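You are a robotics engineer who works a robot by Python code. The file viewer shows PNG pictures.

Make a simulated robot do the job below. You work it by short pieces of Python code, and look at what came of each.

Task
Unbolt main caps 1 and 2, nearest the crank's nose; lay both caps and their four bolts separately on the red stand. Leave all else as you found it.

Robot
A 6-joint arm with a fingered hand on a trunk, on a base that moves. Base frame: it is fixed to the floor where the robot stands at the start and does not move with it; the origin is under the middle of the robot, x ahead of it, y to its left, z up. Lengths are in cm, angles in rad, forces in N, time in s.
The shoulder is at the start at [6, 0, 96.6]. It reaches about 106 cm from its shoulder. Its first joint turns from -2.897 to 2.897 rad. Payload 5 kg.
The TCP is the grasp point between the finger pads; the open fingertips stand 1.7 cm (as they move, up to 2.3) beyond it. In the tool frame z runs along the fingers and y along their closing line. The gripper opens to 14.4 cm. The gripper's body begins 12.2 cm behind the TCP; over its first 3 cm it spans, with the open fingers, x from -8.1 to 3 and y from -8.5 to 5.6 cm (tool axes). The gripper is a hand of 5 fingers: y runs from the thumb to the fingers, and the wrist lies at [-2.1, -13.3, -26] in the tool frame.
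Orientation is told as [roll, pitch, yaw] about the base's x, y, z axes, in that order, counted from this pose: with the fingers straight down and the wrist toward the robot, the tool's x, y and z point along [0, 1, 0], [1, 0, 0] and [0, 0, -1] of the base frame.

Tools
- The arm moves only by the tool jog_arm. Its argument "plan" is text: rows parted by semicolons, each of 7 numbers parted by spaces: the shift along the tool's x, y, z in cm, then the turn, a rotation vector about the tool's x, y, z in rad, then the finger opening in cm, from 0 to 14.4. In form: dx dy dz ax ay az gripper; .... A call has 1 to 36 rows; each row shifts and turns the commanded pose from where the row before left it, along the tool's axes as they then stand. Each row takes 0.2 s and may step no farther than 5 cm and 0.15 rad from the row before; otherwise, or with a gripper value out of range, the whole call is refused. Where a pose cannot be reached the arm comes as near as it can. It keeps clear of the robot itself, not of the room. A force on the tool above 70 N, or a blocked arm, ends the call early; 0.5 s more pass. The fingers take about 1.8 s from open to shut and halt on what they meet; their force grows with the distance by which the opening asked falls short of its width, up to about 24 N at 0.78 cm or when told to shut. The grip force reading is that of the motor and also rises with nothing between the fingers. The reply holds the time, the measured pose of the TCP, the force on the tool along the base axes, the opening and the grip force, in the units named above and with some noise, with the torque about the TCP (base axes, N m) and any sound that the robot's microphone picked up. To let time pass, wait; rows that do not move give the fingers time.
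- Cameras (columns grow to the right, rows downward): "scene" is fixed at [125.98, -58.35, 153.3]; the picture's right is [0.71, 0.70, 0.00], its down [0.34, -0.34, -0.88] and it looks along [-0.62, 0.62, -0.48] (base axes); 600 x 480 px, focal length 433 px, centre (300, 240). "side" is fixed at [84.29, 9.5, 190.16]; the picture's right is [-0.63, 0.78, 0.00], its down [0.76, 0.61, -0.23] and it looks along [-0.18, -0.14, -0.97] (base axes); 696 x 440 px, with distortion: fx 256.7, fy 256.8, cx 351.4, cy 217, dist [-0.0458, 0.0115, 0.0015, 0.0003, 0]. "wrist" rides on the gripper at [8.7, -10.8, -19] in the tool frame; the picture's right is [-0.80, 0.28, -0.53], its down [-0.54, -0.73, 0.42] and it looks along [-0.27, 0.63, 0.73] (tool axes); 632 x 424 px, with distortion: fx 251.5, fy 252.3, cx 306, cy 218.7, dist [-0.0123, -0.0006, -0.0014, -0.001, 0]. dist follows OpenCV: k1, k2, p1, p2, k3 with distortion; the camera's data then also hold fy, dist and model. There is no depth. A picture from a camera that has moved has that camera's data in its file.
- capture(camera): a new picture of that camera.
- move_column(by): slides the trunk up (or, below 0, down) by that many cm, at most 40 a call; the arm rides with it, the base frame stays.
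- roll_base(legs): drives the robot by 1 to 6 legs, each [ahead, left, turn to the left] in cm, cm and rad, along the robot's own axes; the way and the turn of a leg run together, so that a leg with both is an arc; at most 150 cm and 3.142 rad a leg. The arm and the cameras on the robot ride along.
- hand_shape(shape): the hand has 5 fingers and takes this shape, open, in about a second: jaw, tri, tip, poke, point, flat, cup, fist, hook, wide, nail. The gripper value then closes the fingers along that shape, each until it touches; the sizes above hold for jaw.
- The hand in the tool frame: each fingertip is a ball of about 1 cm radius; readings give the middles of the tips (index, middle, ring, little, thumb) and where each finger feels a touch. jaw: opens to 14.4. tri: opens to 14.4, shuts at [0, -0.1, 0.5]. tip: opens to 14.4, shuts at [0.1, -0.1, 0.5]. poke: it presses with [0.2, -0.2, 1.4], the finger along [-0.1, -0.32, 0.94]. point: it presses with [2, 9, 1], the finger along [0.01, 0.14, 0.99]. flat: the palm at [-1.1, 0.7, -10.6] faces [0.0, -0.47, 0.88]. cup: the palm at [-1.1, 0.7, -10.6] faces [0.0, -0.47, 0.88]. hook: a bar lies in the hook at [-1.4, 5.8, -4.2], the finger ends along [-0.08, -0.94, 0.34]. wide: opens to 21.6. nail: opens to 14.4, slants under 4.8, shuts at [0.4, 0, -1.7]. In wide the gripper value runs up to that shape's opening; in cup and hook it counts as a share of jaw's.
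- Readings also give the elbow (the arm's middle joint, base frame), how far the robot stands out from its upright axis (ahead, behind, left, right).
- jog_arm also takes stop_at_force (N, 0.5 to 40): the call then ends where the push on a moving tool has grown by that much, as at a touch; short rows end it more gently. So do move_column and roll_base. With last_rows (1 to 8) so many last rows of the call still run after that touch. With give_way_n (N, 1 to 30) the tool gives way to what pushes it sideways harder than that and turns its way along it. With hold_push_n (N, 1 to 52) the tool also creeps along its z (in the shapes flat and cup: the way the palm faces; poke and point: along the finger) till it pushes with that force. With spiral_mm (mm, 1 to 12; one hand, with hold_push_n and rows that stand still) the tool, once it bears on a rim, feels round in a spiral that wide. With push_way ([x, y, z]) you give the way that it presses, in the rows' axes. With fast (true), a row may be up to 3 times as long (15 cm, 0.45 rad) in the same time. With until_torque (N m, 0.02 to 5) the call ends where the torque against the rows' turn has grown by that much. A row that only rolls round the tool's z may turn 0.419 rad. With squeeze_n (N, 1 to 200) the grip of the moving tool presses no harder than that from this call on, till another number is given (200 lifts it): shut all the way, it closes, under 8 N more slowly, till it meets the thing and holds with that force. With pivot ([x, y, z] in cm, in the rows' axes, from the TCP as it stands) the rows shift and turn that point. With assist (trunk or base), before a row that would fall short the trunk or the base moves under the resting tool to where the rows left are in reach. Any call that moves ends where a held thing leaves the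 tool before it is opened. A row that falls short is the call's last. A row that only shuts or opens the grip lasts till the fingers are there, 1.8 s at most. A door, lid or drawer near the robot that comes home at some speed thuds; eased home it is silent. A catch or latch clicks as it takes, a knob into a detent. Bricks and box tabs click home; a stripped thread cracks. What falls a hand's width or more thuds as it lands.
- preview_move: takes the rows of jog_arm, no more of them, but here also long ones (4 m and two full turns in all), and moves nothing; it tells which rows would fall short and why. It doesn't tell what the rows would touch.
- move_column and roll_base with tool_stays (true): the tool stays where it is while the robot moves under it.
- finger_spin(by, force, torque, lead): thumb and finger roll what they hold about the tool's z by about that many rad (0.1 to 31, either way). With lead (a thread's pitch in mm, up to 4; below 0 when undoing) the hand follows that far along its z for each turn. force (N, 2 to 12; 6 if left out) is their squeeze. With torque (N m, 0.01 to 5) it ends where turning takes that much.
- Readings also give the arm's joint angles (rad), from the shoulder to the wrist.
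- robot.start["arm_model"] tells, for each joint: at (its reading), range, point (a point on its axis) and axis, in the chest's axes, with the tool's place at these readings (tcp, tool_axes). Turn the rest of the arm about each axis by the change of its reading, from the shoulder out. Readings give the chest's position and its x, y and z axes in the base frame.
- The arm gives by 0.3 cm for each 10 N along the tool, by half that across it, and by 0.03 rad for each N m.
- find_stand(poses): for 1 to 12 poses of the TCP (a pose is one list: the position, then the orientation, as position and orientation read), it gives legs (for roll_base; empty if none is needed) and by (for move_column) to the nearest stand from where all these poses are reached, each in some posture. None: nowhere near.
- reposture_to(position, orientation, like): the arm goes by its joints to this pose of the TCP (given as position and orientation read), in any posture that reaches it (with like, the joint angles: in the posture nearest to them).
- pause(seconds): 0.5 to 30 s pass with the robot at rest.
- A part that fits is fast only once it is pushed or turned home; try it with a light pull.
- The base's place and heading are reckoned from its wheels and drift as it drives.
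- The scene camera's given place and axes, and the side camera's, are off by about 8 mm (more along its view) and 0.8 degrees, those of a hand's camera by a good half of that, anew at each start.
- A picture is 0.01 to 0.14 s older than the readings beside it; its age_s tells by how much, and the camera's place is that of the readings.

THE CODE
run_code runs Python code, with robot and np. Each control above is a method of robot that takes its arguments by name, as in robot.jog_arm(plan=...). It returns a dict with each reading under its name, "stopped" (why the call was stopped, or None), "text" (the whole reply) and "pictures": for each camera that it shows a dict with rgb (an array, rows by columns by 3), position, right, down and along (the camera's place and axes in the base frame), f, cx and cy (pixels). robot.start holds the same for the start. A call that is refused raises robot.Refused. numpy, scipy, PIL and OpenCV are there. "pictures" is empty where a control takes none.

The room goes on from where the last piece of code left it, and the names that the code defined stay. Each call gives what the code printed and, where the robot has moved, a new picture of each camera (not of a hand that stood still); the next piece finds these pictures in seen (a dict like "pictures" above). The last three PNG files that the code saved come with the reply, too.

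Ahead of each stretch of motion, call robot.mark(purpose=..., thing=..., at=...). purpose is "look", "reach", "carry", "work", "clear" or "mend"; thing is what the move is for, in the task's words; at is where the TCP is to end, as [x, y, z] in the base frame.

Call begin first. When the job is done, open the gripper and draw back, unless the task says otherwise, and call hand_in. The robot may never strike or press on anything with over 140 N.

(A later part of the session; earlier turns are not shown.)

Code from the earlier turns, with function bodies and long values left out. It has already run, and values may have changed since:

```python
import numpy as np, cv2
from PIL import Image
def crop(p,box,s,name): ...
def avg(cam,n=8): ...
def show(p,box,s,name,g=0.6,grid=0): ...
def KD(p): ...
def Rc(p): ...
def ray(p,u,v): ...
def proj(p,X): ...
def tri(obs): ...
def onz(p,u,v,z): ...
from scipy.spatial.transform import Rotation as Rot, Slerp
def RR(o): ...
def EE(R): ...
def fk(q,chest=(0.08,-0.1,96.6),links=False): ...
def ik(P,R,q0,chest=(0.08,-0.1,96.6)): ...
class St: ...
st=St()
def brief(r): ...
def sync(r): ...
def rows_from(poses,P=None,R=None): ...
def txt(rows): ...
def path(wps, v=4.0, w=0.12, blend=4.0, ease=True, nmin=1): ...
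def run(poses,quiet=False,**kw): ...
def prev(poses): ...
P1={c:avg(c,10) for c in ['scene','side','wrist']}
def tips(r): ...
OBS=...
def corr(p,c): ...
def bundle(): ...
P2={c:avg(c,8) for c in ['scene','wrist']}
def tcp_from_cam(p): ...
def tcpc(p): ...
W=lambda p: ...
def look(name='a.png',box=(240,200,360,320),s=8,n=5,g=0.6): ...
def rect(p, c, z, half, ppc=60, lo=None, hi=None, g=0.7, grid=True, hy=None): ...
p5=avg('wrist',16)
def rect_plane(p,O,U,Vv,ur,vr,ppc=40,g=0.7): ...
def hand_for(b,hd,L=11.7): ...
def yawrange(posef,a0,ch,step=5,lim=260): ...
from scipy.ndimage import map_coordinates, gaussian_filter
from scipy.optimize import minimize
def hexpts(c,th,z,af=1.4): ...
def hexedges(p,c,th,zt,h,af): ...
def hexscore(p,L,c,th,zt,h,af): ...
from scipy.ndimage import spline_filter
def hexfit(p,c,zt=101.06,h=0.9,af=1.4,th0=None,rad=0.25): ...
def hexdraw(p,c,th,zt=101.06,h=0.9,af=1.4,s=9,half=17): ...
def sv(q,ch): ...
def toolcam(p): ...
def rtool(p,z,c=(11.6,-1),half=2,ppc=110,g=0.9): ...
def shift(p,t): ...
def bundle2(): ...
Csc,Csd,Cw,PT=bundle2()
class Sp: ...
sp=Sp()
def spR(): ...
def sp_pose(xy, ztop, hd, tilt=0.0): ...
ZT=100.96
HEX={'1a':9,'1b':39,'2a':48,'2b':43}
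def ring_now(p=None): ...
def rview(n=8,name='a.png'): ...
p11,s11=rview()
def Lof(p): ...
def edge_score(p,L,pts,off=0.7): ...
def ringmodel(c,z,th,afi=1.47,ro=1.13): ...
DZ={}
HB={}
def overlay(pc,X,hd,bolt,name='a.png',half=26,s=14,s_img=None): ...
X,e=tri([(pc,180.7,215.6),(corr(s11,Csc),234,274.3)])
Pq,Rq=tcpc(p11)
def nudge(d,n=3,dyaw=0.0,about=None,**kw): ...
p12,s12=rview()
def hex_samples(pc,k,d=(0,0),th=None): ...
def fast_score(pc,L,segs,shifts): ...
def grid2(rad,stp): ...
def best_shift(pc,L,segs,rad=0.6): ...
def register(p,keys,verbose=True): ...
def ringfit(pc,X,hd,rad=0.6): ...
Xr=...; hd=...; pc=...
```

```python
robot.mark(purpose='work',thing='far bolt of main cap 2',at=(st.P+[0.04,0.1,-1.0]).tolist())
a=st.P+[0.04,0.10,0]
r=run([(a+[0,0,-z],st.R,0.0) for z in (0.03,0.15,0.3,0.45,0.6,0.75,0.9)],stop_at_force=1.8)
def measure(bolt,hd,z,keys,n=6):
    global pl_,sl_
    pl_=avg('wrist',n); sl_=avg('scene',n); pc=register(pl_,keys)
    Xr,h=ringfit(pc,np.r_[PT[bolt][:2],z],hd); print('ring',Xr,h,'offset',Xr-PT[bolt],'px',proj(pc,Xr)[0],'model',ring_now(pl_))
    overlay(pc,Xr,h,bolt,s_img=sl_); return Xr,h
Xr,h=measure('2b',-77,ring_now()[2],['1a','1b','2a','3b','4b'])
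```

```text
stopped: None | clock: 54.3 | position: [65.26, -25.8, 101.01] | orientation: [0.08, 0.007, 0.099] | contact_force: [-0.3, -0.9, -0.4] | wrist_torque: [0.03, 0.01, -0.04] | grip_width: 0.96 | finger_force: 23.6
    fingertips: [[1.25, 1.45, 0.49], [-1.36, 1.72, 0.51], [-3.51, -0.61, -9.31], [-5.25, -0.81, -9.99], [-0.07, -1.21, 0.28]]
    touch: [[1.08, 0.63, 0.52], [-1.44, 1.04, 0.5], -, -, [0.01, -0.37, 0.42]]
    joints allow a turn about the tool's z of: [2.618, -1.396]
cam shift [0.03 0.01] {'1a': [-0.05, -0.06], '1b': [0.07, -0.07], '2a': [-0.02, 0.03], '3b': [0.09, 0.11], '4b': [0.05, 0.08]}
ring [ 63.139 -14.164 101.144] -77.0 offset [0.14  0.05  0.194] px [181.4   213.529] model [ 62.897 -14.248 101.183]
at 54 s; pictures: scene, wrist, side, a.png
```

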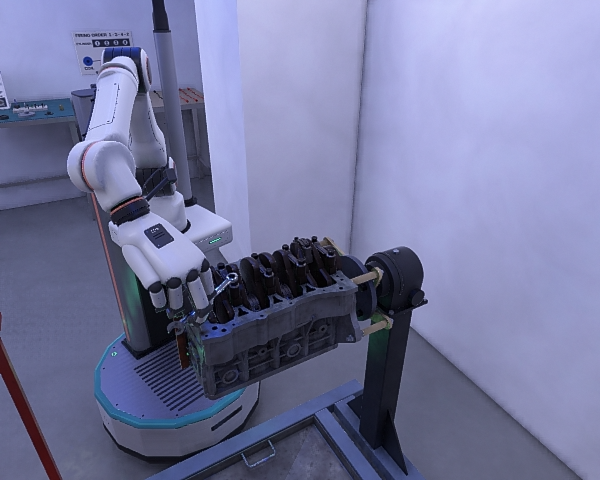

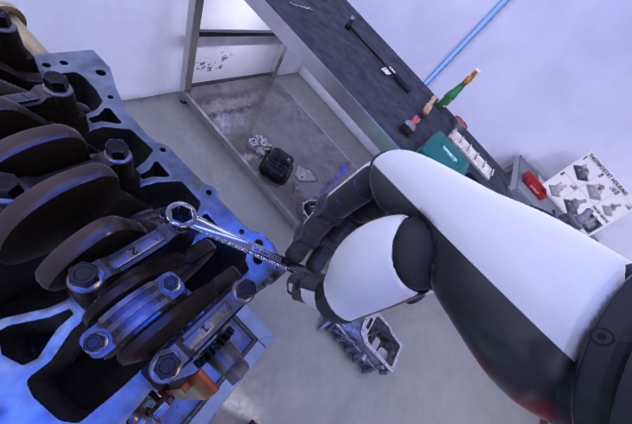

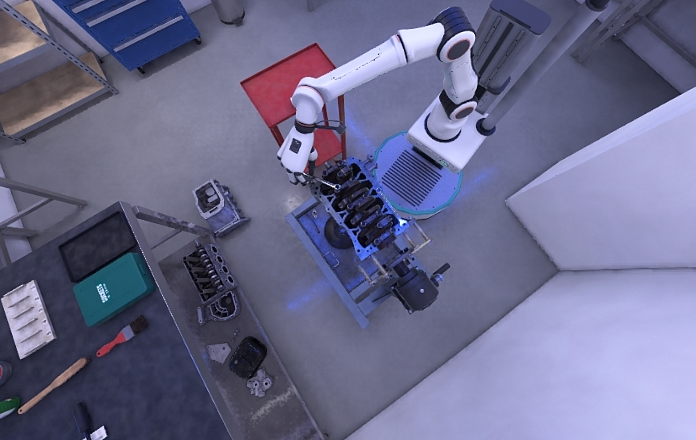

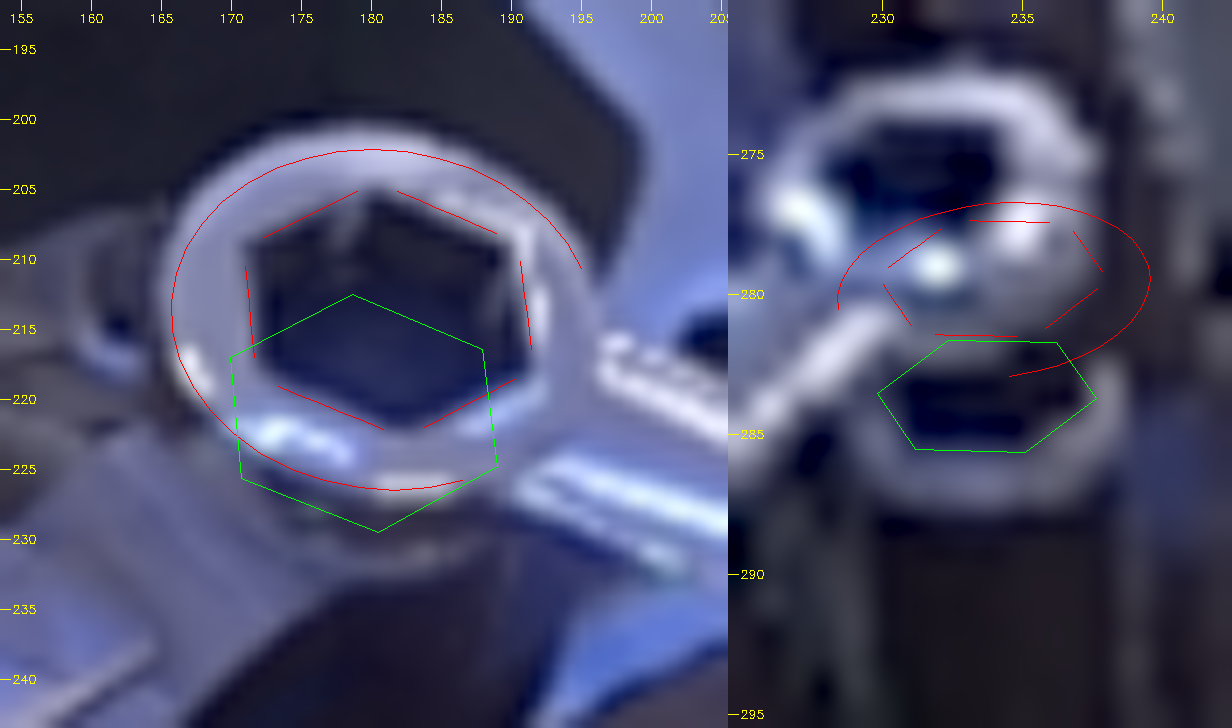

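```python
p13,s13=pl_,sl_
pc=register(p13,['1a','1b','2a','3b','4b'])
X,e=tri([(pc,181.2,213.3),(corr(s13,Csc),231.5,276.3)]); print(X,e,X-PT['2b'])
print(proj(corr(s13,Csc),PT['2b']), 'scene obs of the head',OBS['2b']['sc'])
def scview(s,box=(160,255,260,335),name='b.png'): show(s,box,11,name,grid=5,g=.7)
scview(s12,name='b.png'); scview(s13,name='c.png')
Image.fromarray(np.vstack([np.hstack([rect(register(p,['1a','1b','2a','3b','4b'],False),PT['2b'],z,2,130,lo=0,hi=200) for p,z in ((p11,102.45),(p12,101.92),(p13,101.85))]),])).save('a.png')
```

```text
cam shift [0.03 0.01] {'1a': [-0.05, -0.06], '1b': [0.07, -0.07], '2a': [-0.02, 0.03], '3b': [0.09, 0.11], '4b': [0.05, 0.08]}
[ 62.773 -14.383 101.874] [0.05, 0.05] [-0.226 -0.169  0.924]
[[233.418 280.047]] scene obs of the head (233.5, 280)
at 54 s; pictures: b.png, c.png, a.png
```

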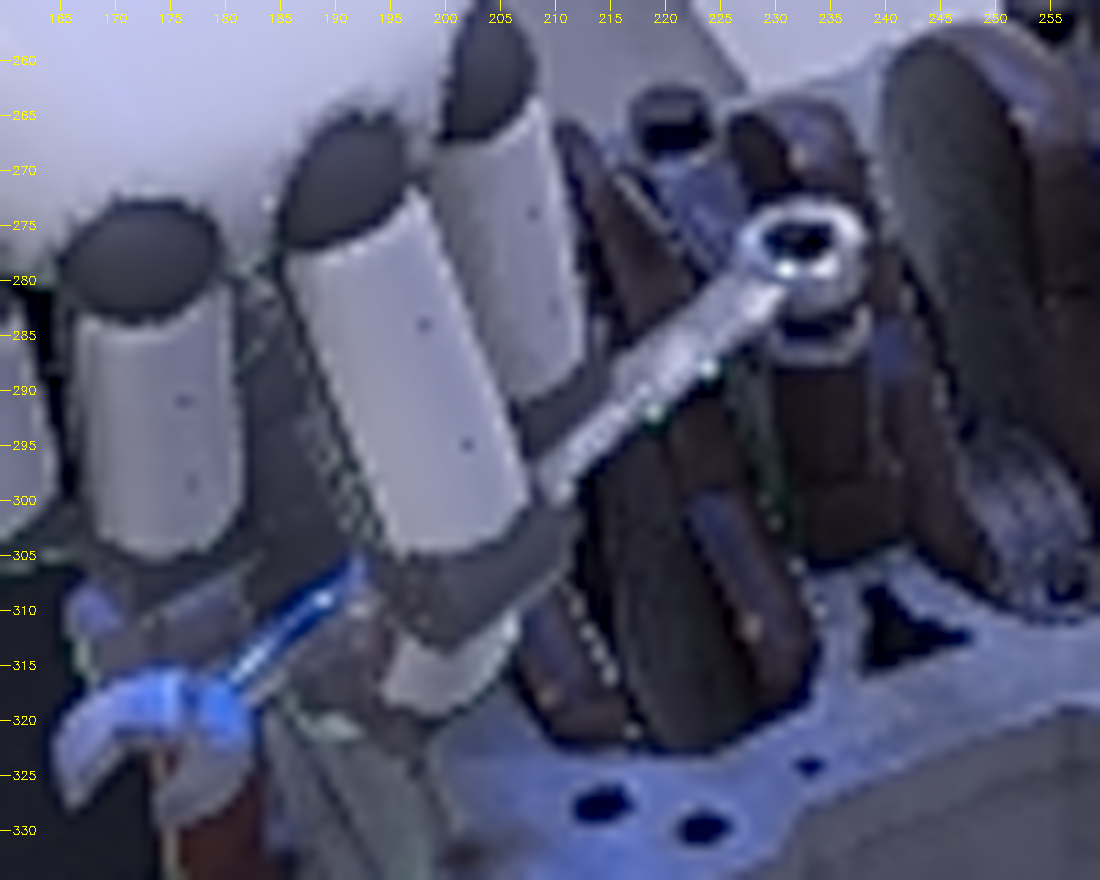

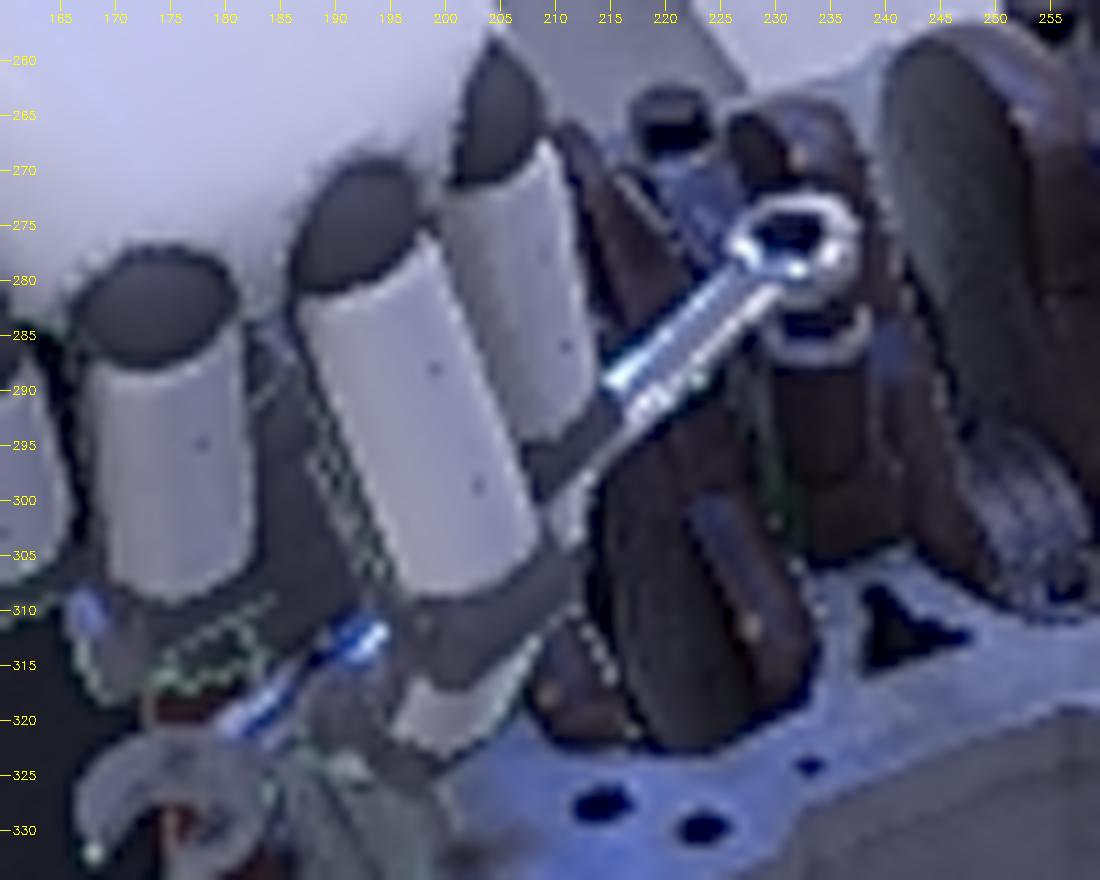

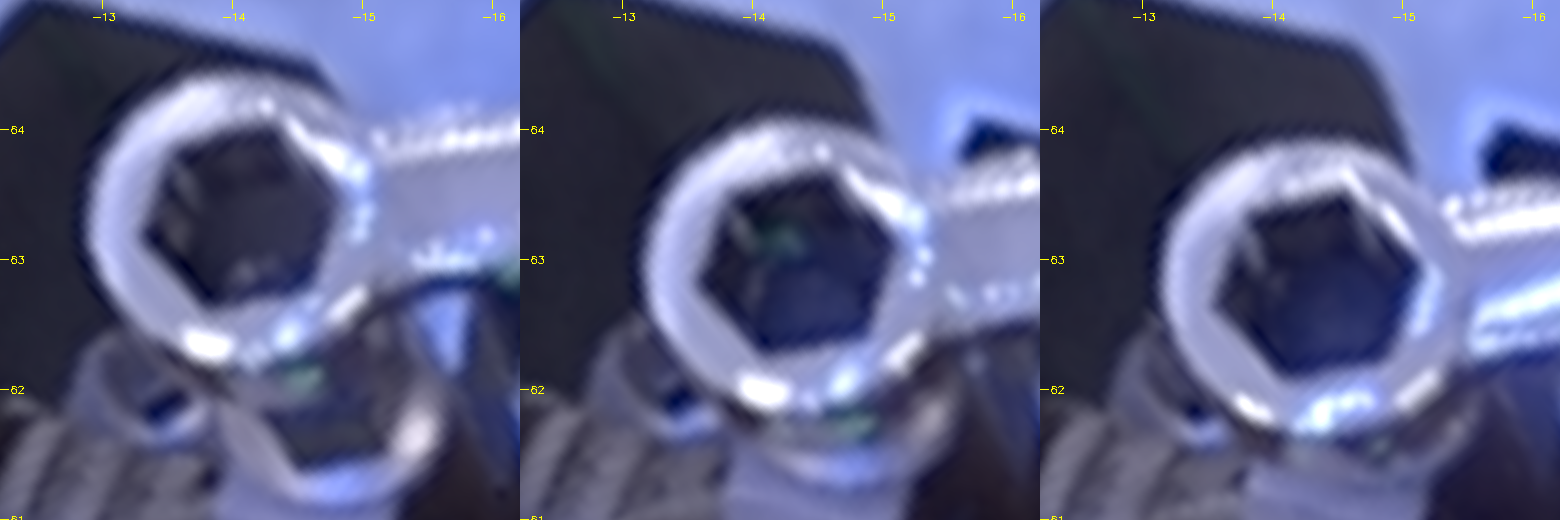

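```python
def regpose(p,pc):
    P,R=tcpc(p); return P+(pc['position']-W(p)['position']),R
Pq,Rq=regpose(p13,pc); X=np.array([62.80,-14.38,101.87])
print('tool now',Pq,'commanded',st.P,EE(Rq),EE(st.R))
sp.top=Rq.T@(X-Pq); print('ring in tool',sp.top)
st.P,st.R=Pq,Rq
goal=sp_pose(PT['2b'][:2]+[0.02,0.0],101.98,-77)
print(goal[0],EE(goal[1]))
r=run(path([goal],v=0.35,w=0.03))
Xr,h=measure('2b',-77,101.95,['1a','1b','2a','3b','4b'])
```

```text
tool now [ 65.206 -25.714 101.039] commanded [ 65.098 -25.832 101.042] [0.081 0.007 0.1  ] [0.077 0.01  0.099]
ring in tool [11.546 -1.264  0.106]
[ 65.36 -25.59 102.13] [-0.004 -0.001  0.094]
stopped: None | clock: 56.1 | position: [65.35, -25.62, 102.25] | orientation: [-0.008, -0.001, 0.09] | contact_force: [0.3, 0.7, -0.4] | wrist_torque: [0.04, 0.01, 0.01] | grip_width: 0.96 | finger_force: 24.5
    fingertips: [[1.21, 1.25, 0.5], [-1.36, 1.72, 0.51], [-3.51, -0.61, -9.31], [-5.25, -0.81, -9.99], [-0.07, -1.21, 0.28]]
    touch: [[1.1, 0.61, 0.53], [-1.44, 1.01, 0.54], -, -, [0.0, -0.35, 0.37]]
    joints allow a turn about the tool's z of: [2.618, -1.396]
cam shift [0.06 0.09] {'1a': [-0.07, -0.08], '1b': [0.06, -0.09], '2a': [-0.03, 0.03], '3b': [0.11, 0.11], '4b': [0.04, 0.06]}
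ring [ 62.809 -14.174 101.95 ] -74.0 offset [-0.19  0.04  1.  ] px [180.255 215.889] model [ 62.996 -14.222 101.915]
at 56 s; pictures: scene, wrist, side, a.png
```

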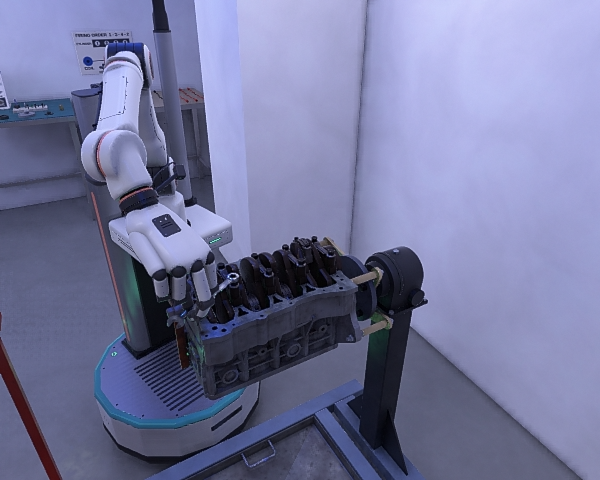

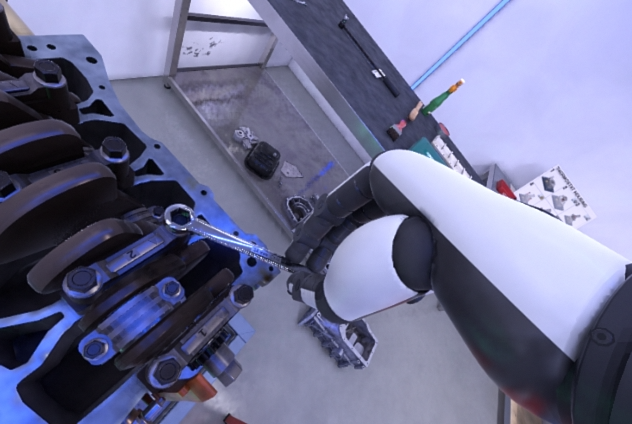

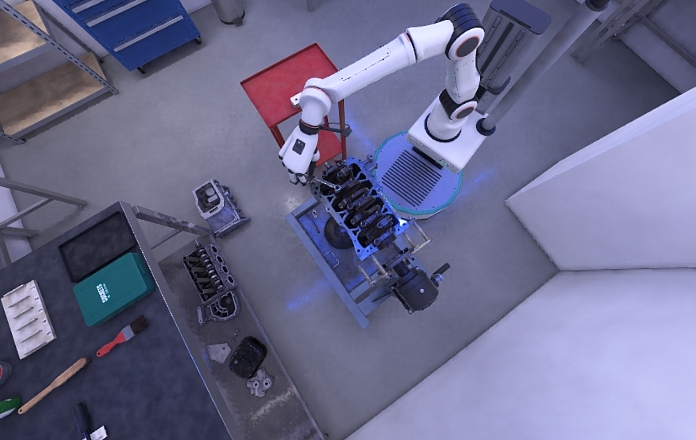

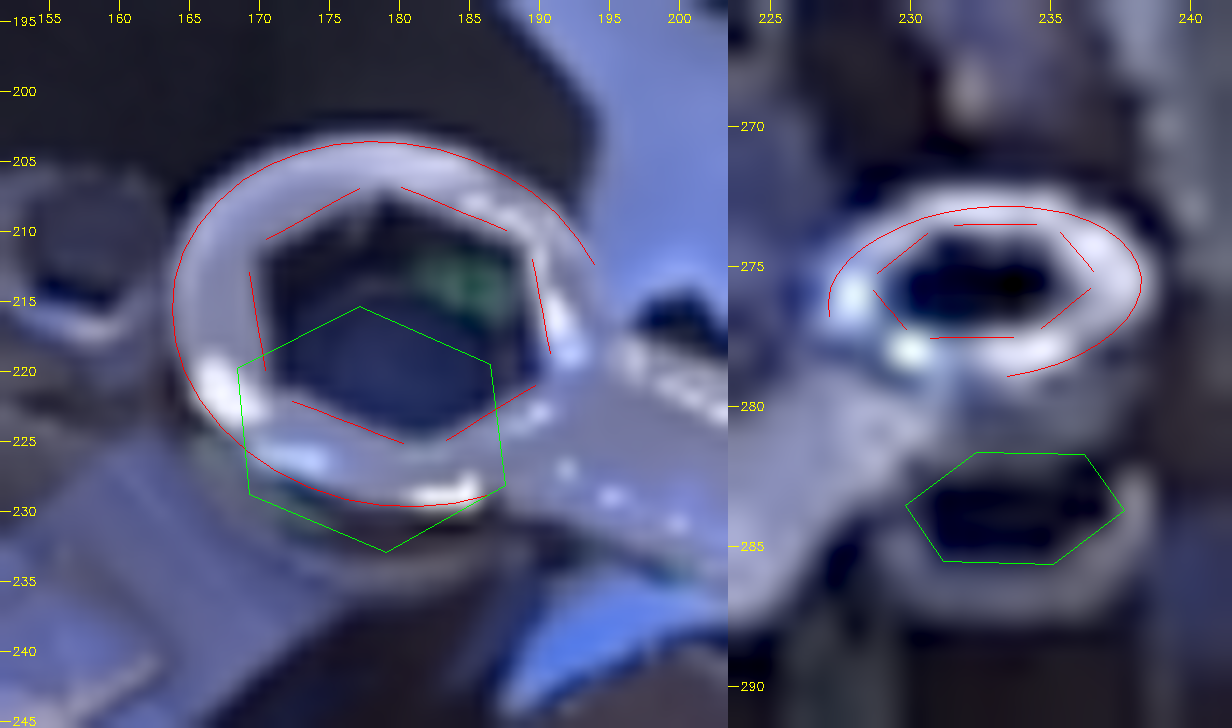

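```python
r=nudge((0.21,-0.01,0.0),n=2)
Xr,h=measure('2b',-77,101.95,['1a','1b','2a','3b','4b'],n=12)
pc=register(pl_,['1a','1b','2a','3b','4b'],False)
Image.fromarray(np.hstack([rect(pc,PT['2b'],z,1.6,150,lo=0,hi=hi) for z,hi in ((101.95,200),(100.96,70),(100.06,150))])).save('b.png')
```

```text
stopped: None | clock: 56.7 | position: [65.58, -25.65, 102.02] | orientation: [-0.008, -0.001, 0.09] | contact_force: [-1.2, -1.3, -1.0] | wrist_torque: [0.02, 0.0, 0.01] | grip_width: 0.96 | finger_force: 23.8
    fingertips: [[1.21, 1.25, 0.5], [-1.36, 1.72, 0.51], [-3.51, -0.61, -9.31], [-5.25, -0.81, -9.99], [-0.07, -1.21, 0.28]]
    touch: [[1.19, 0.64, 0.51], [-1.36, 0.92, 0.58], -, -, [0.07, -0.37, 0.33]]
    joints allow a turn about the tool's z of: [2.618, -1.396]
cam shift [-0.02  0.15] {'1a': [-0.02, -0.05], '1b': [0.06, -0.02], '2a': [-0.01, 0.02], '3b': [0.04, 0.05], '4b': [-0.02, -0.05]}
ring [ 62.859 -14.184 101.95 ] -74.0 offset [-0.14  0.03  1.  ] px [179.873 216.509] model [ 63.279 -14.25  101.721]
at 57 s; pictures: scene, wrist, side, a.png, b.png
```

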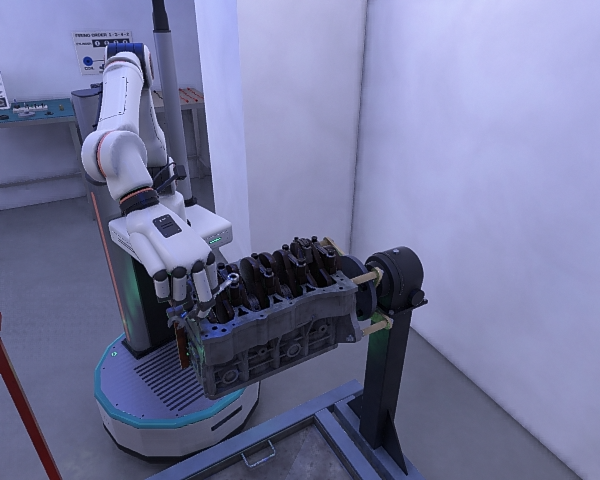

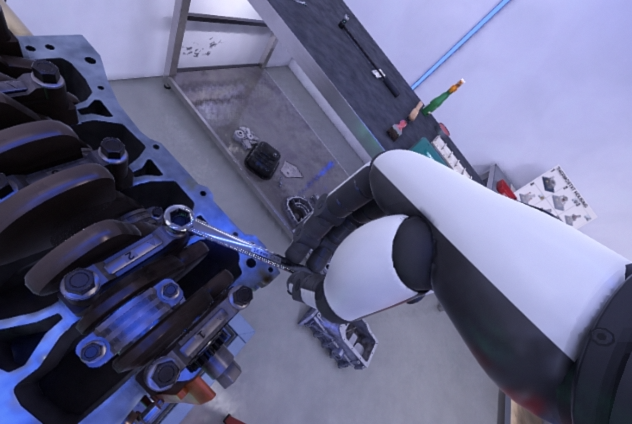

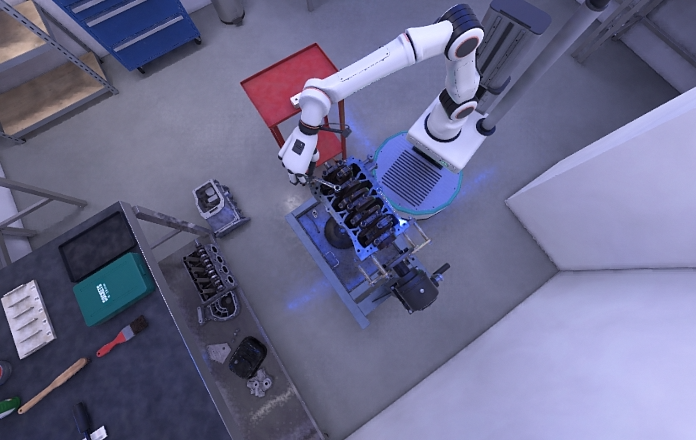

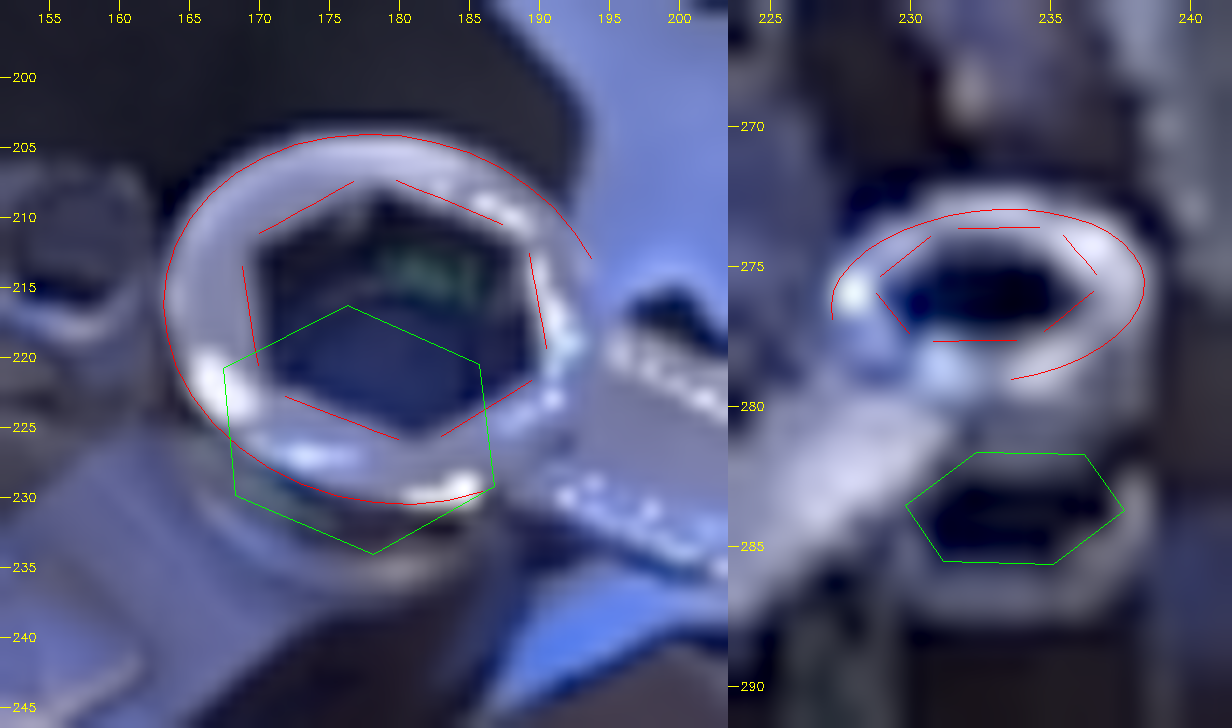

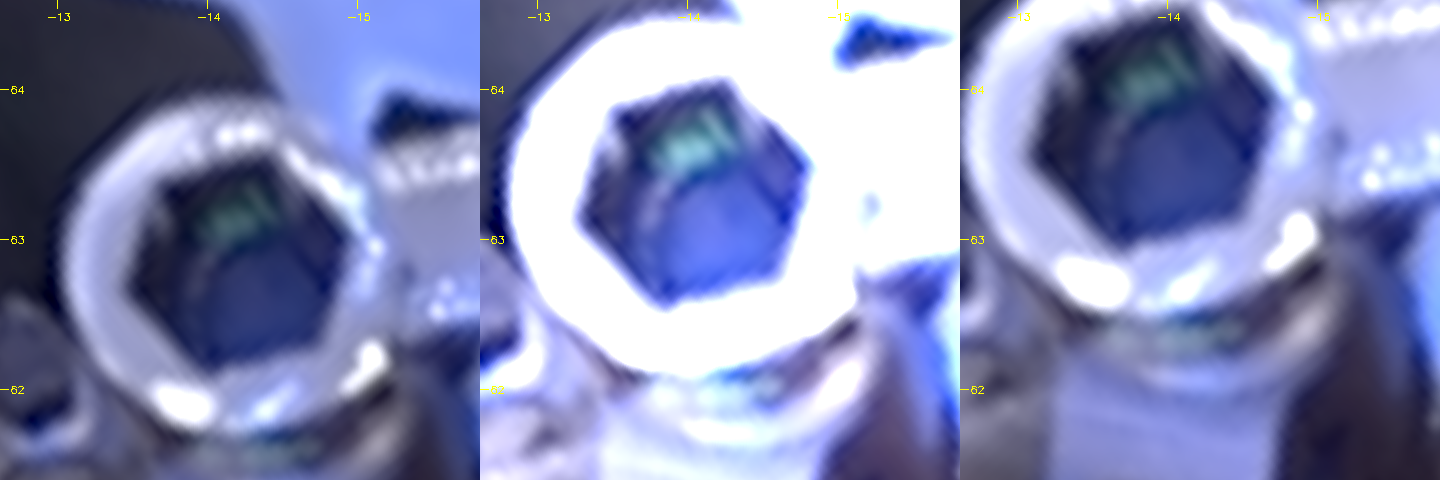

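```python
def ringfit3(pc,sc_img,X,hd,verbose=True):
    Lw=Lof(pc); c=corr(sc_img,Csc); Ls=Lof(c)
    Xr,h=ringfit(pc,X,hd)
    o=pc['position']; d=(Xr-o)/(Xr-o)[2]
    # slide along the wrist ray, and let the scene picture choose the height
    segs=[(s_,1 if len(s_)<10 else .6) for s_ in ringmodel(Xr[:2],Xr[2],np.radians(h),afi=1.36,ro=1.17)]
    ts=np.arange(-1.0,1.0,0.02); rt=np.array(c['right']); ls=np.arange(-0.3,0.31,0.03)
    sh=np.array([d*t+rt*l for t in ts for l in ls]); s_=fast_score(c,Ls,segs,sh); i=s_.argmax()
    t,l=ts[i//len(ls)],ls[i%len(ls)]
    X3=Xr+d*t
    if verbose: print('ring',X3,'angle',h,'scene sideways residual',round(l,2),'px',proj(pc,Xr)[0])
    return X3,h,l
KEYS=['1a','1b','2a','3b','4b']
def measure(bolt,hd,z=None,keys=None,n=8):
    global pl_,sl_,pc_
    pl_=avg('wrist',n); sl_=avg('scene',n); pc_=register(pl_,keys or [k for k in ['1a','1b','2a','2b','3b','3a'] if k!=bolt])
    Pq,Rq=regpose(pl_,pc_); Xm=Pq+Rq@sp.top
    if z is not None: Xm=pc_['position']+(Xm-pc_['position'])*(z-pc_['position'][2])/(Xm-pc_['position'])[2]
    X,h,l=ringfit3(pc_,sl_,Xm,hd); print('offset',X-PT[bolt],'in tool',Rq.T@(X-Pq),'tcp',Pq,'cmd',st.P)
    overlay(pc_,X,h,bolt,s_img=sl_); return X,h
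for p,s_,z in ((p11,s11,102.4),(p12,s12,101.9),(p13,s13,101.9),(pl_,sl_,101.9)):
    ringfit3(register(p,KEYS,False),s_,np.r_[PT['2b'][:2],z],-76)
r=run([(st.P+[0.03,0,0.2],st.R,0.0),(st.P+[0.08,-0.02,0.22],st.R,0.0)])
X,h=measure('2b',-76,102.1,KEYS)
```

```text
ring [ 63.331 -14.064 102.48 ] angle -77.5 scene sideways residual -0.06 px [181.046 215.262]
ring [ 62.971 -14.34  101.96 ] angle -76.0 scene sideways residual -0.03 px [180.992 215.233]
ring [ 62.77  -14.355 101.94 ] angle -76.0 scene sideways residual -0.06 px [181.305 213.323]
ring [ 62.879 -14.188 101.92 ] angle -74.5 scene sideways residual -0.03 px [180.016 216.519]
stopped: None | clock: 57.4 | position: [65.74, -25.66, 102.24] | orientation: [-0.008, -0.001, 0.09] | contact_force: [0.0, 0.3, -1.7] | wrist_torque: [0.0, -0.02, 0.01] | grip_width: 0.96 | finger_force: 23.4
    fingertips: [[1.21, 1.25, 0.5], [-1.36, 1.72, 0.51], [-3.51, -0.61, -9.31], [-5.25, -0.81, -9.99], [-0.07, -1.21, 0.28]]
    touch: [[1.1, 0.53, 0.53], [-1.34, 1.07, 0.56], -, -, [0.0, -0.43, 0.5]]
    joints allow a turn about the tool's z of: [2.618, -1.396]
cam shift [0.02 0.06] {'1a': [-0.05, -0.04], '1b': [0.03, -0.03], '2a': [-0.02, 0.03], '3b': [0.05, 0.08], '4b': [0.01, 0.01]}
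ring [ 63.059 -14.18  101.86 ] angle -74.5 scene sideways residual -0.06 px [179.204 217.798]
offset [0.06  0.034 0.91 ] in tool [11.519 -1.617  0.237] tcp [ 65.711 -25.504 102.192] cmd [ 65.65 -25.62 102.35]
at 57 s; pictures: scene, wrist, side, a.png
```

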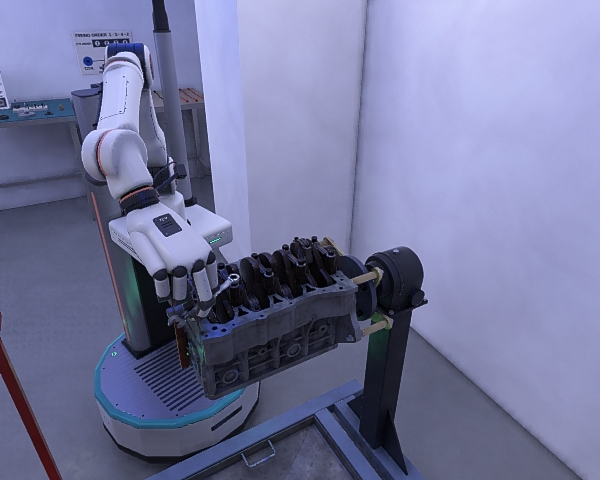

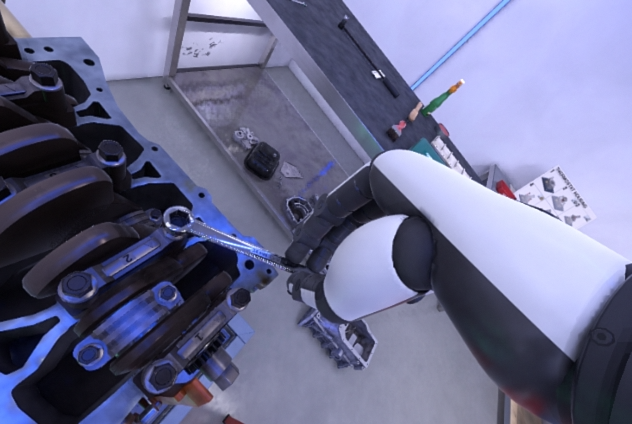

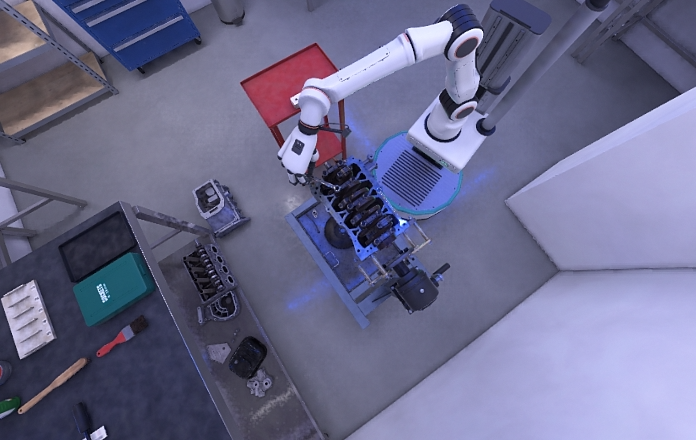

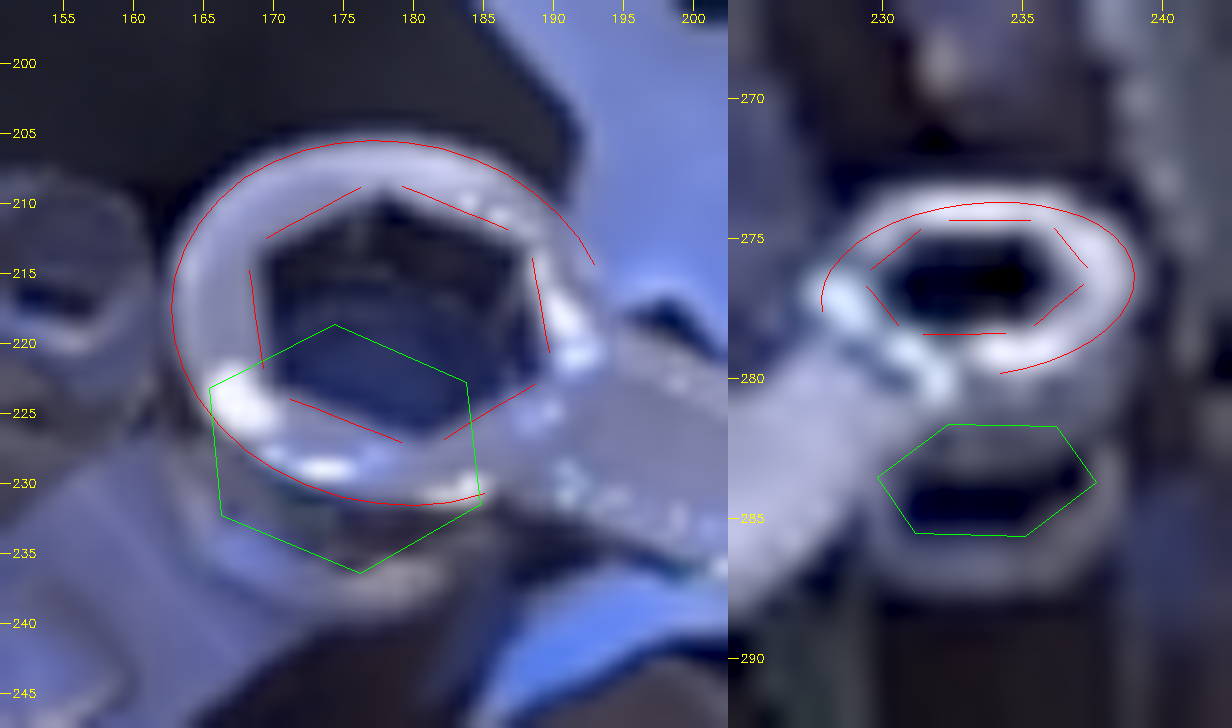

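```python
Pq,Rq=regpose(pl_,pc_); sp.top=Rq.T@(X-Pq)
def seat(dz,dyaws,dxy=(0,0),**kw):
    P0_,R0_=st.P.copy(),st.R.copy(); c=P0_+R0_@sp.top; ps=[]; n=len(dyaws)
    for i,dy in enumerate(dyaws):
        Q=Rot.from_rotvec([0,0,np.radians(dy)]).as_matrix(); t=(i+1)/n
        ps.append((c+np.r_[np.array(dxy)*min(1,3*t),-dz*t]+Q@(P0_-c),Q@R0_,st.g))
    return run(ps,**kw)
r=seat(0.6,[-1,-2,-3,-3.5,-2.5,-2],dxy=(-0.02,-0.01))
X,h=measure('2b',-76,101.5,KEYS)
```

```text
stopped: None | clock: 58.8 | position: [65.27, -25.82, 101.67] | orientation: [-0.006, 0.002, 0.056] | contact_force: [0.1, -0.4, -1.3] | wrist_torque: [-0.03, -0.01, -0.02] | grip_width: 0.96 | finger_force: 23.4
    fingertips: [[1.21, 1.25, 0.5], [-1.36, 1.72, 0.51], [-3.51, -0.61, -9.31], [-5.25, -0.81, -9.99], [-0.07, -1.21, 0.28]]
    touch: [[0.99, 0.72, 0.47], [-1.37, 1.11, 0.59], -, -, [0.04, -0.44, 0.4]]
    joints allow a turn about the tool's z of: [2.618, -1.396]
cam shift [-0.02  0.12] {'1a': [-0.02, -0.07], '1b': [0.07, -0.04], '2a': [-0.01, 0.03], '3b': [0.07, 0.1], '4b': [0.0, 0.03]}
ring [ 63.07  -14.175 101.4  ] angle -73.0 scene sideways residual -0.06 px [179.498 217.296]
offset [0.071 0.039 0.45 ] in tool [11.525 -1.563  0.245] tcp [ 65.261 -25.597 101.728] cmd [ 65.234 -25.717 101.75 ]
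at 59 s; pictures: scene, wrist, side, a.png
```

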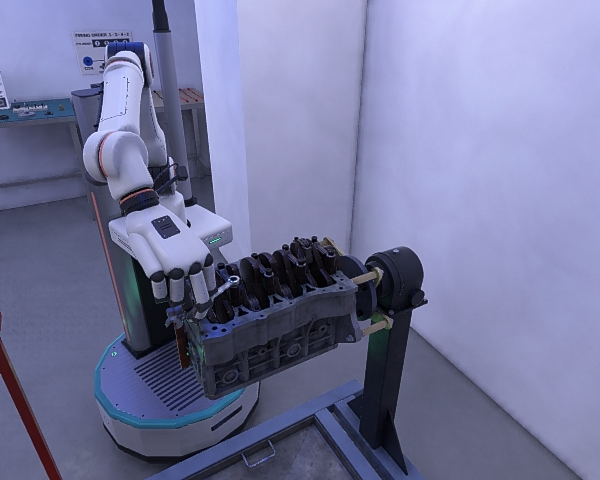

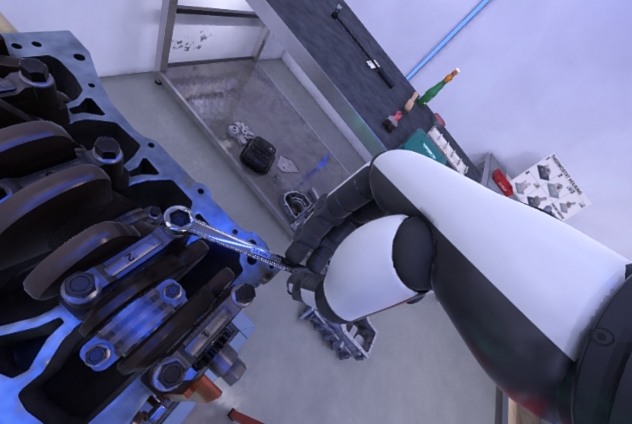

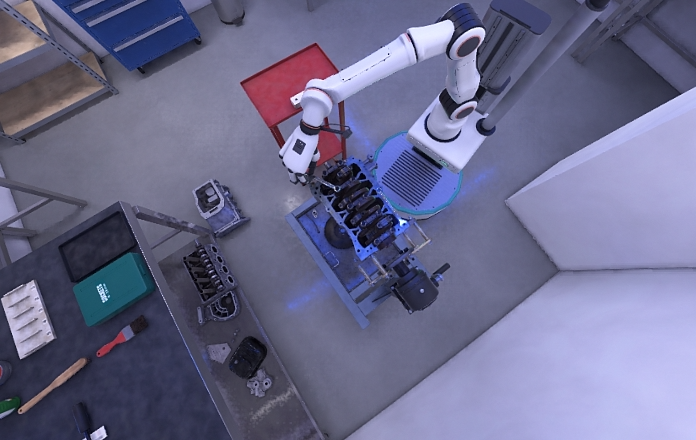

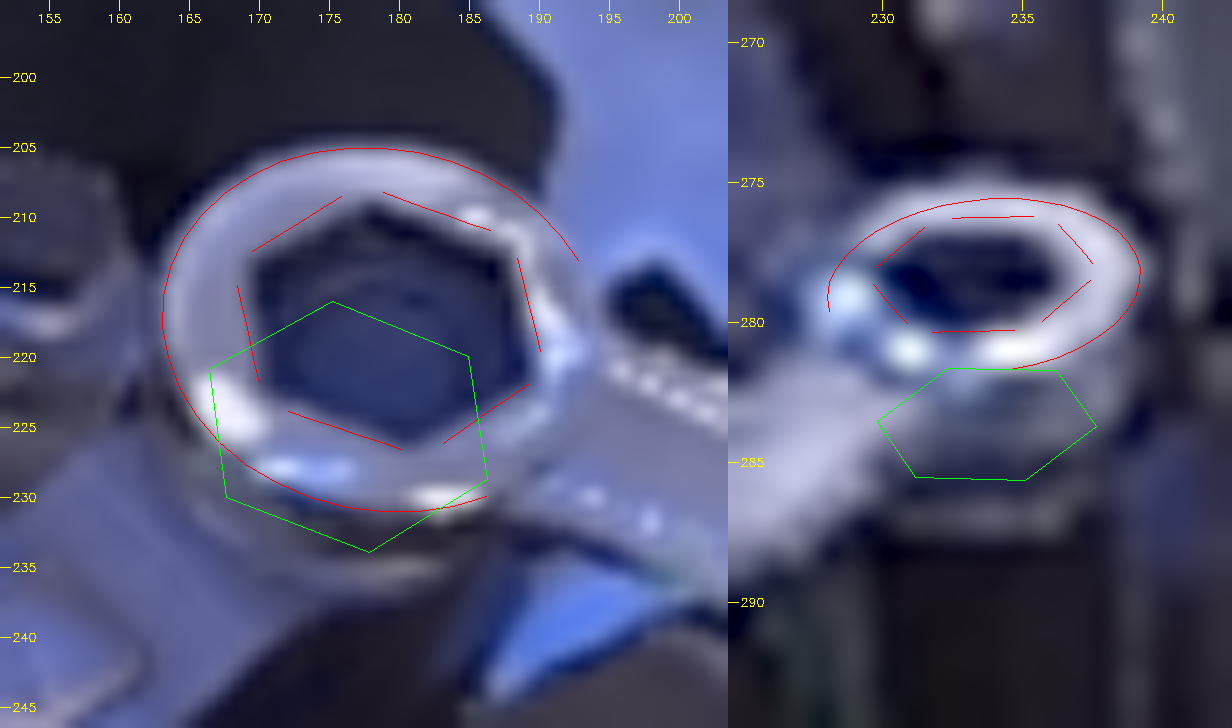

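```python
def swing(deg,step=2.0,dz=0.0,**kw):
    P0_,R0_=st.P.copy(),st.R.copy(); c=P0_+R0_@sp.top; n=max(1,int(np.ceil(abs(deg)/step))); ps=[]
    for t in np.linspace(0,1,n+1)[1:]:
        Q=Rot.from_rotvec([0,0,np.radians(deg)*t]).as_matrix(); ps.append((c+Q@(P0_-c)+[0,0,dz*t],Q@R0_,st.g))
    r=run(ps,**kw); f=np.array(r['contact_force']); tq=np.array(r['wrist_torque'])
    print('torque about the bolt',(tq+np.cross((st.P-c)/100,f))[2].round(2),'force in tool',st.R.T@f); return r
r=seat(0.5,[0,0,0])
r=swing(12,2.0,stop_at_force=35)
X,h=measure('2b',-66,100.95,KEYS)
```

```text
stopped: None | clock: 59.6 | position: [65.32, -25.73, 101.24] | orientation: [-0.004, 0.001, 0.054] | contact_force: [-0.1, -1.1, -0.3] | wrist_torque: [0.0, 0.03, -0.03] | grip_width: 0.96 | finger_force: 24.5
    fingertips: [[1.21, 1.25, 0.5], [-1.36, 1.72, 0.51], [-3.51, -0.61, -9.31], [-5.25, -0.81, -9.99], [-0.07, -1.21, 0.28]]
    touch: [[1.08, 0.59, 0.52], [-1.39, 1.0, 0.47], -, -, [-0.03, -0.42, 0.35]]
    joints allow a turn about the tool's z of: [2.618, -1.396]
stopped: None | clock: 61.2 | position: [67.5, -25.01, 101.17] | orientation: [-0.004, 0.004, 0.263] | contact_force: [0.3, -0.5, -0.5] | wrist_torque: [0.01, 0.03, 0.03] | grip_width: 0.89 | finger_force: 24.2
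    fingertips: [[1.21, 1.25, 0.5], [-1.36, 1.72, 0.51], [-3.51, -0.61, -9.31], [-5.25, -0.81, -9.99], [-0.06, -1.26, 0.44]]
    touch: [[1.03, 0.55, 0.48], [-1.39, 1.01, 0.48], -, -, [0.01, -0.52, 0.41]]
    joints allow a turn about the tool's z of: [2.618, -1.047]
torque about the bolt 0.04 force in tool [-0.56   0.156  0.502]
cam shift [-0.05  0.05] {'1a': [-0.04, -0.03], '1b': [0.06, -0.02], '2a': [0.0, 0.04], '3b': [0.08, 0.1], '4b': [0.01, 0.02]}
ring [ 63.044 -14.214 101.39 ] angle -67.5 scene sideways residual -0.03 px [180.885 213.965]
offset [0.045 0.    0.44 ] in tool [11.521 -1.559 -0.363] tcp [ 67.548 -24.935 101.084] cmd [ 67.554 -24.991 101.25 ]
at 61 s; pictures: scene, wrist, side, a.png
```

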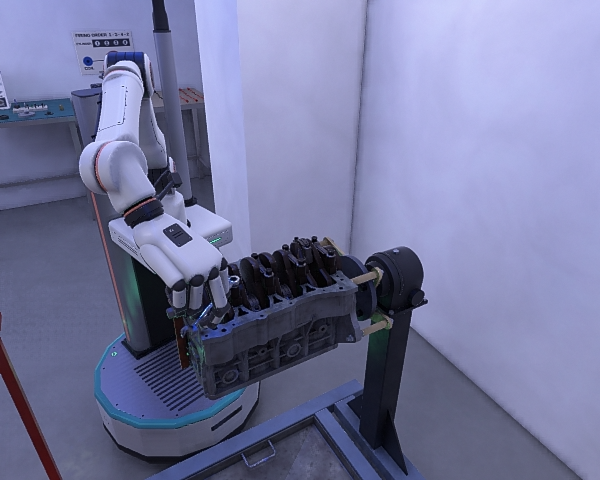

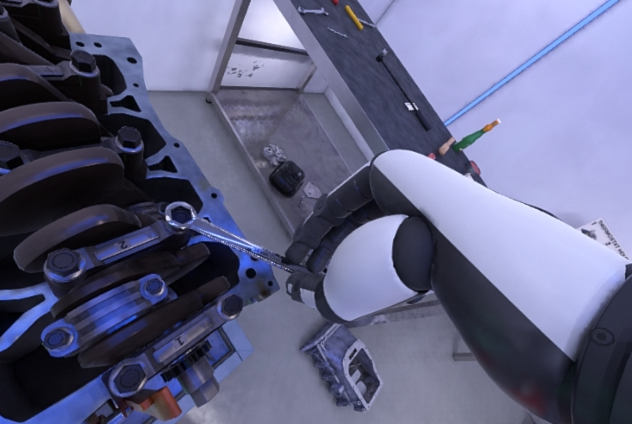

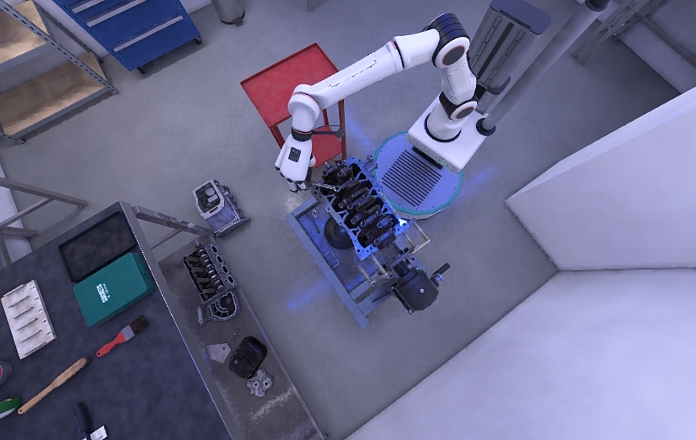

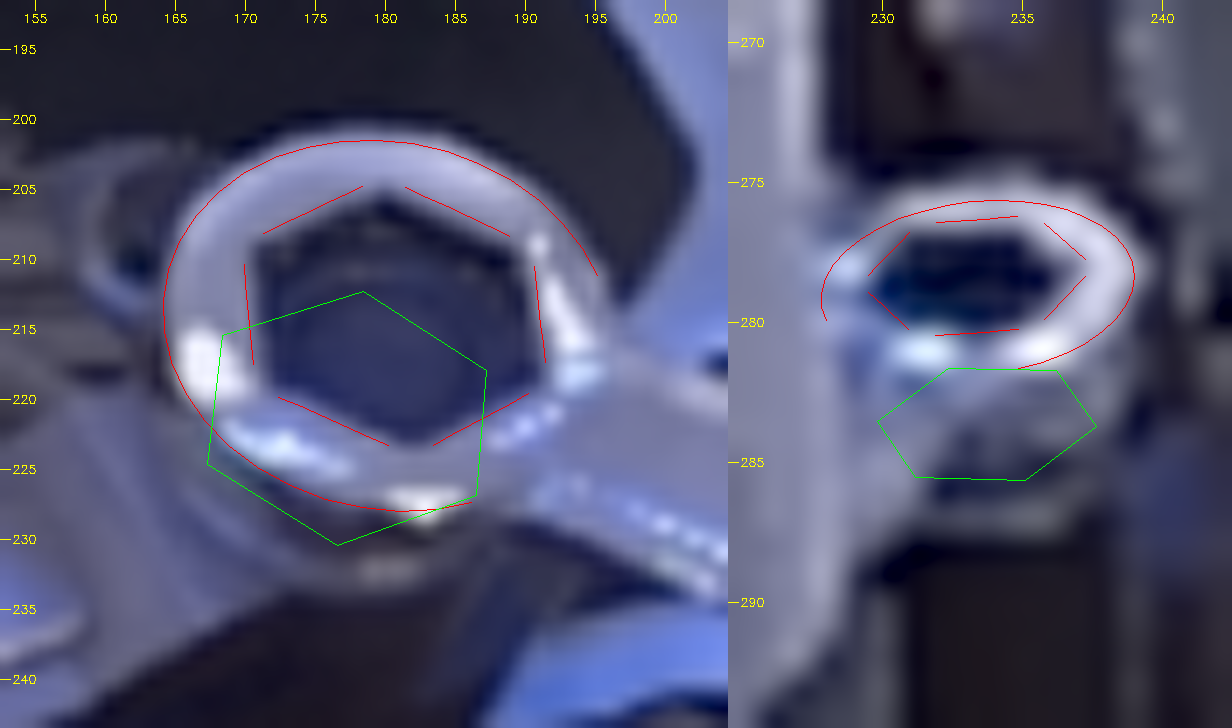

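```python
Pq,Rq=regpose(pl_,pc_); sp.top=Rq.T@(X-Pq)
def press(pitch,dyaws,dz=0.0,**kw):
    # tip the hand about the grip so that the ring is pressed down; rock about the bolt meanwhile
    P0_,R0_=st.P.copy(),st.R.copy(); c=P0_+R0_@sp.top; g=P0_+R0_@np.array([0,0.25,0.45]); ax=R0_@spR()[:,1]; ps=[]; n=len(dyaws)
    for i,dy in enumerate(dyaws):
        t=(i+1)/n; A=Rot.from_rotvec(-ax*np.radians(pitch)*t).as_matrix(); P=g+A@(P0_-g); R=A@R0_
        Q=Rot.from_rotvec([0,0,np.radians(dy)]).as_matrix(); ps.append((c+Q@(P-c)+[0,0,dz*t],Q@R,st.g))
    print('free ring would move by',ps[-1][0]+ps[-1][1]@sp.top-c)
    return run(ps,**kw)
r=press(4.0,[-2,-4,-6,-4,-2,0],dz=0.15)
X,h=measure('2b',-66,101.1,KEYS)
```

```text
free ring would move by [-0.01   0.023 -0.666]
stopped: None | clock: 63.1 | position: [67.66, -24.97, 101.21] | orientation: [-0.075, -0.013, 0.269] | contact_force: [-0.8, 1.0, -0.4] | wrist_torque: [0.06, 0.0, -0.02] | grip_width: 0.89 | finger_force: 24.1
    fingertips: [[1.21, 1.25, 0.5], [-1.36, 1.72, 0.51], [-3.51, -0.61, -9.31], [-5.25, -0.81, -9.99], [-0.06, -1.26, 0.44]]
    touch: [[1.12, 0.62, 0.49], [-1.43, 0.97, 0.55], -, -, [-0.01, -0.52, 0.39]]
    joints allow a turn about the tool's z of: [0.524, -1.222]
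cam shift [0.03 0.03] {'1a': [-0.06, -0.07], '1b': [0.06, -0.07], '2a': [-0.03, 0.04], '3b': [0.09, 0.1], '4b': [0.04, 0.07]}
ring [ 63.037 -14.222 100.9  ] angle -67.5 scene sideways residual -0.0 px [181.481 213.274]
offset [ 0.038 -0.008 -0.05 ] in tool [11.497 -1.578 -0.55 ] tcp [ 67.593 -24.904 101.248] cmd [ 67.541 -24.962 101.396]
at 63 s; pictures: scene, wrist, side, a.png
```

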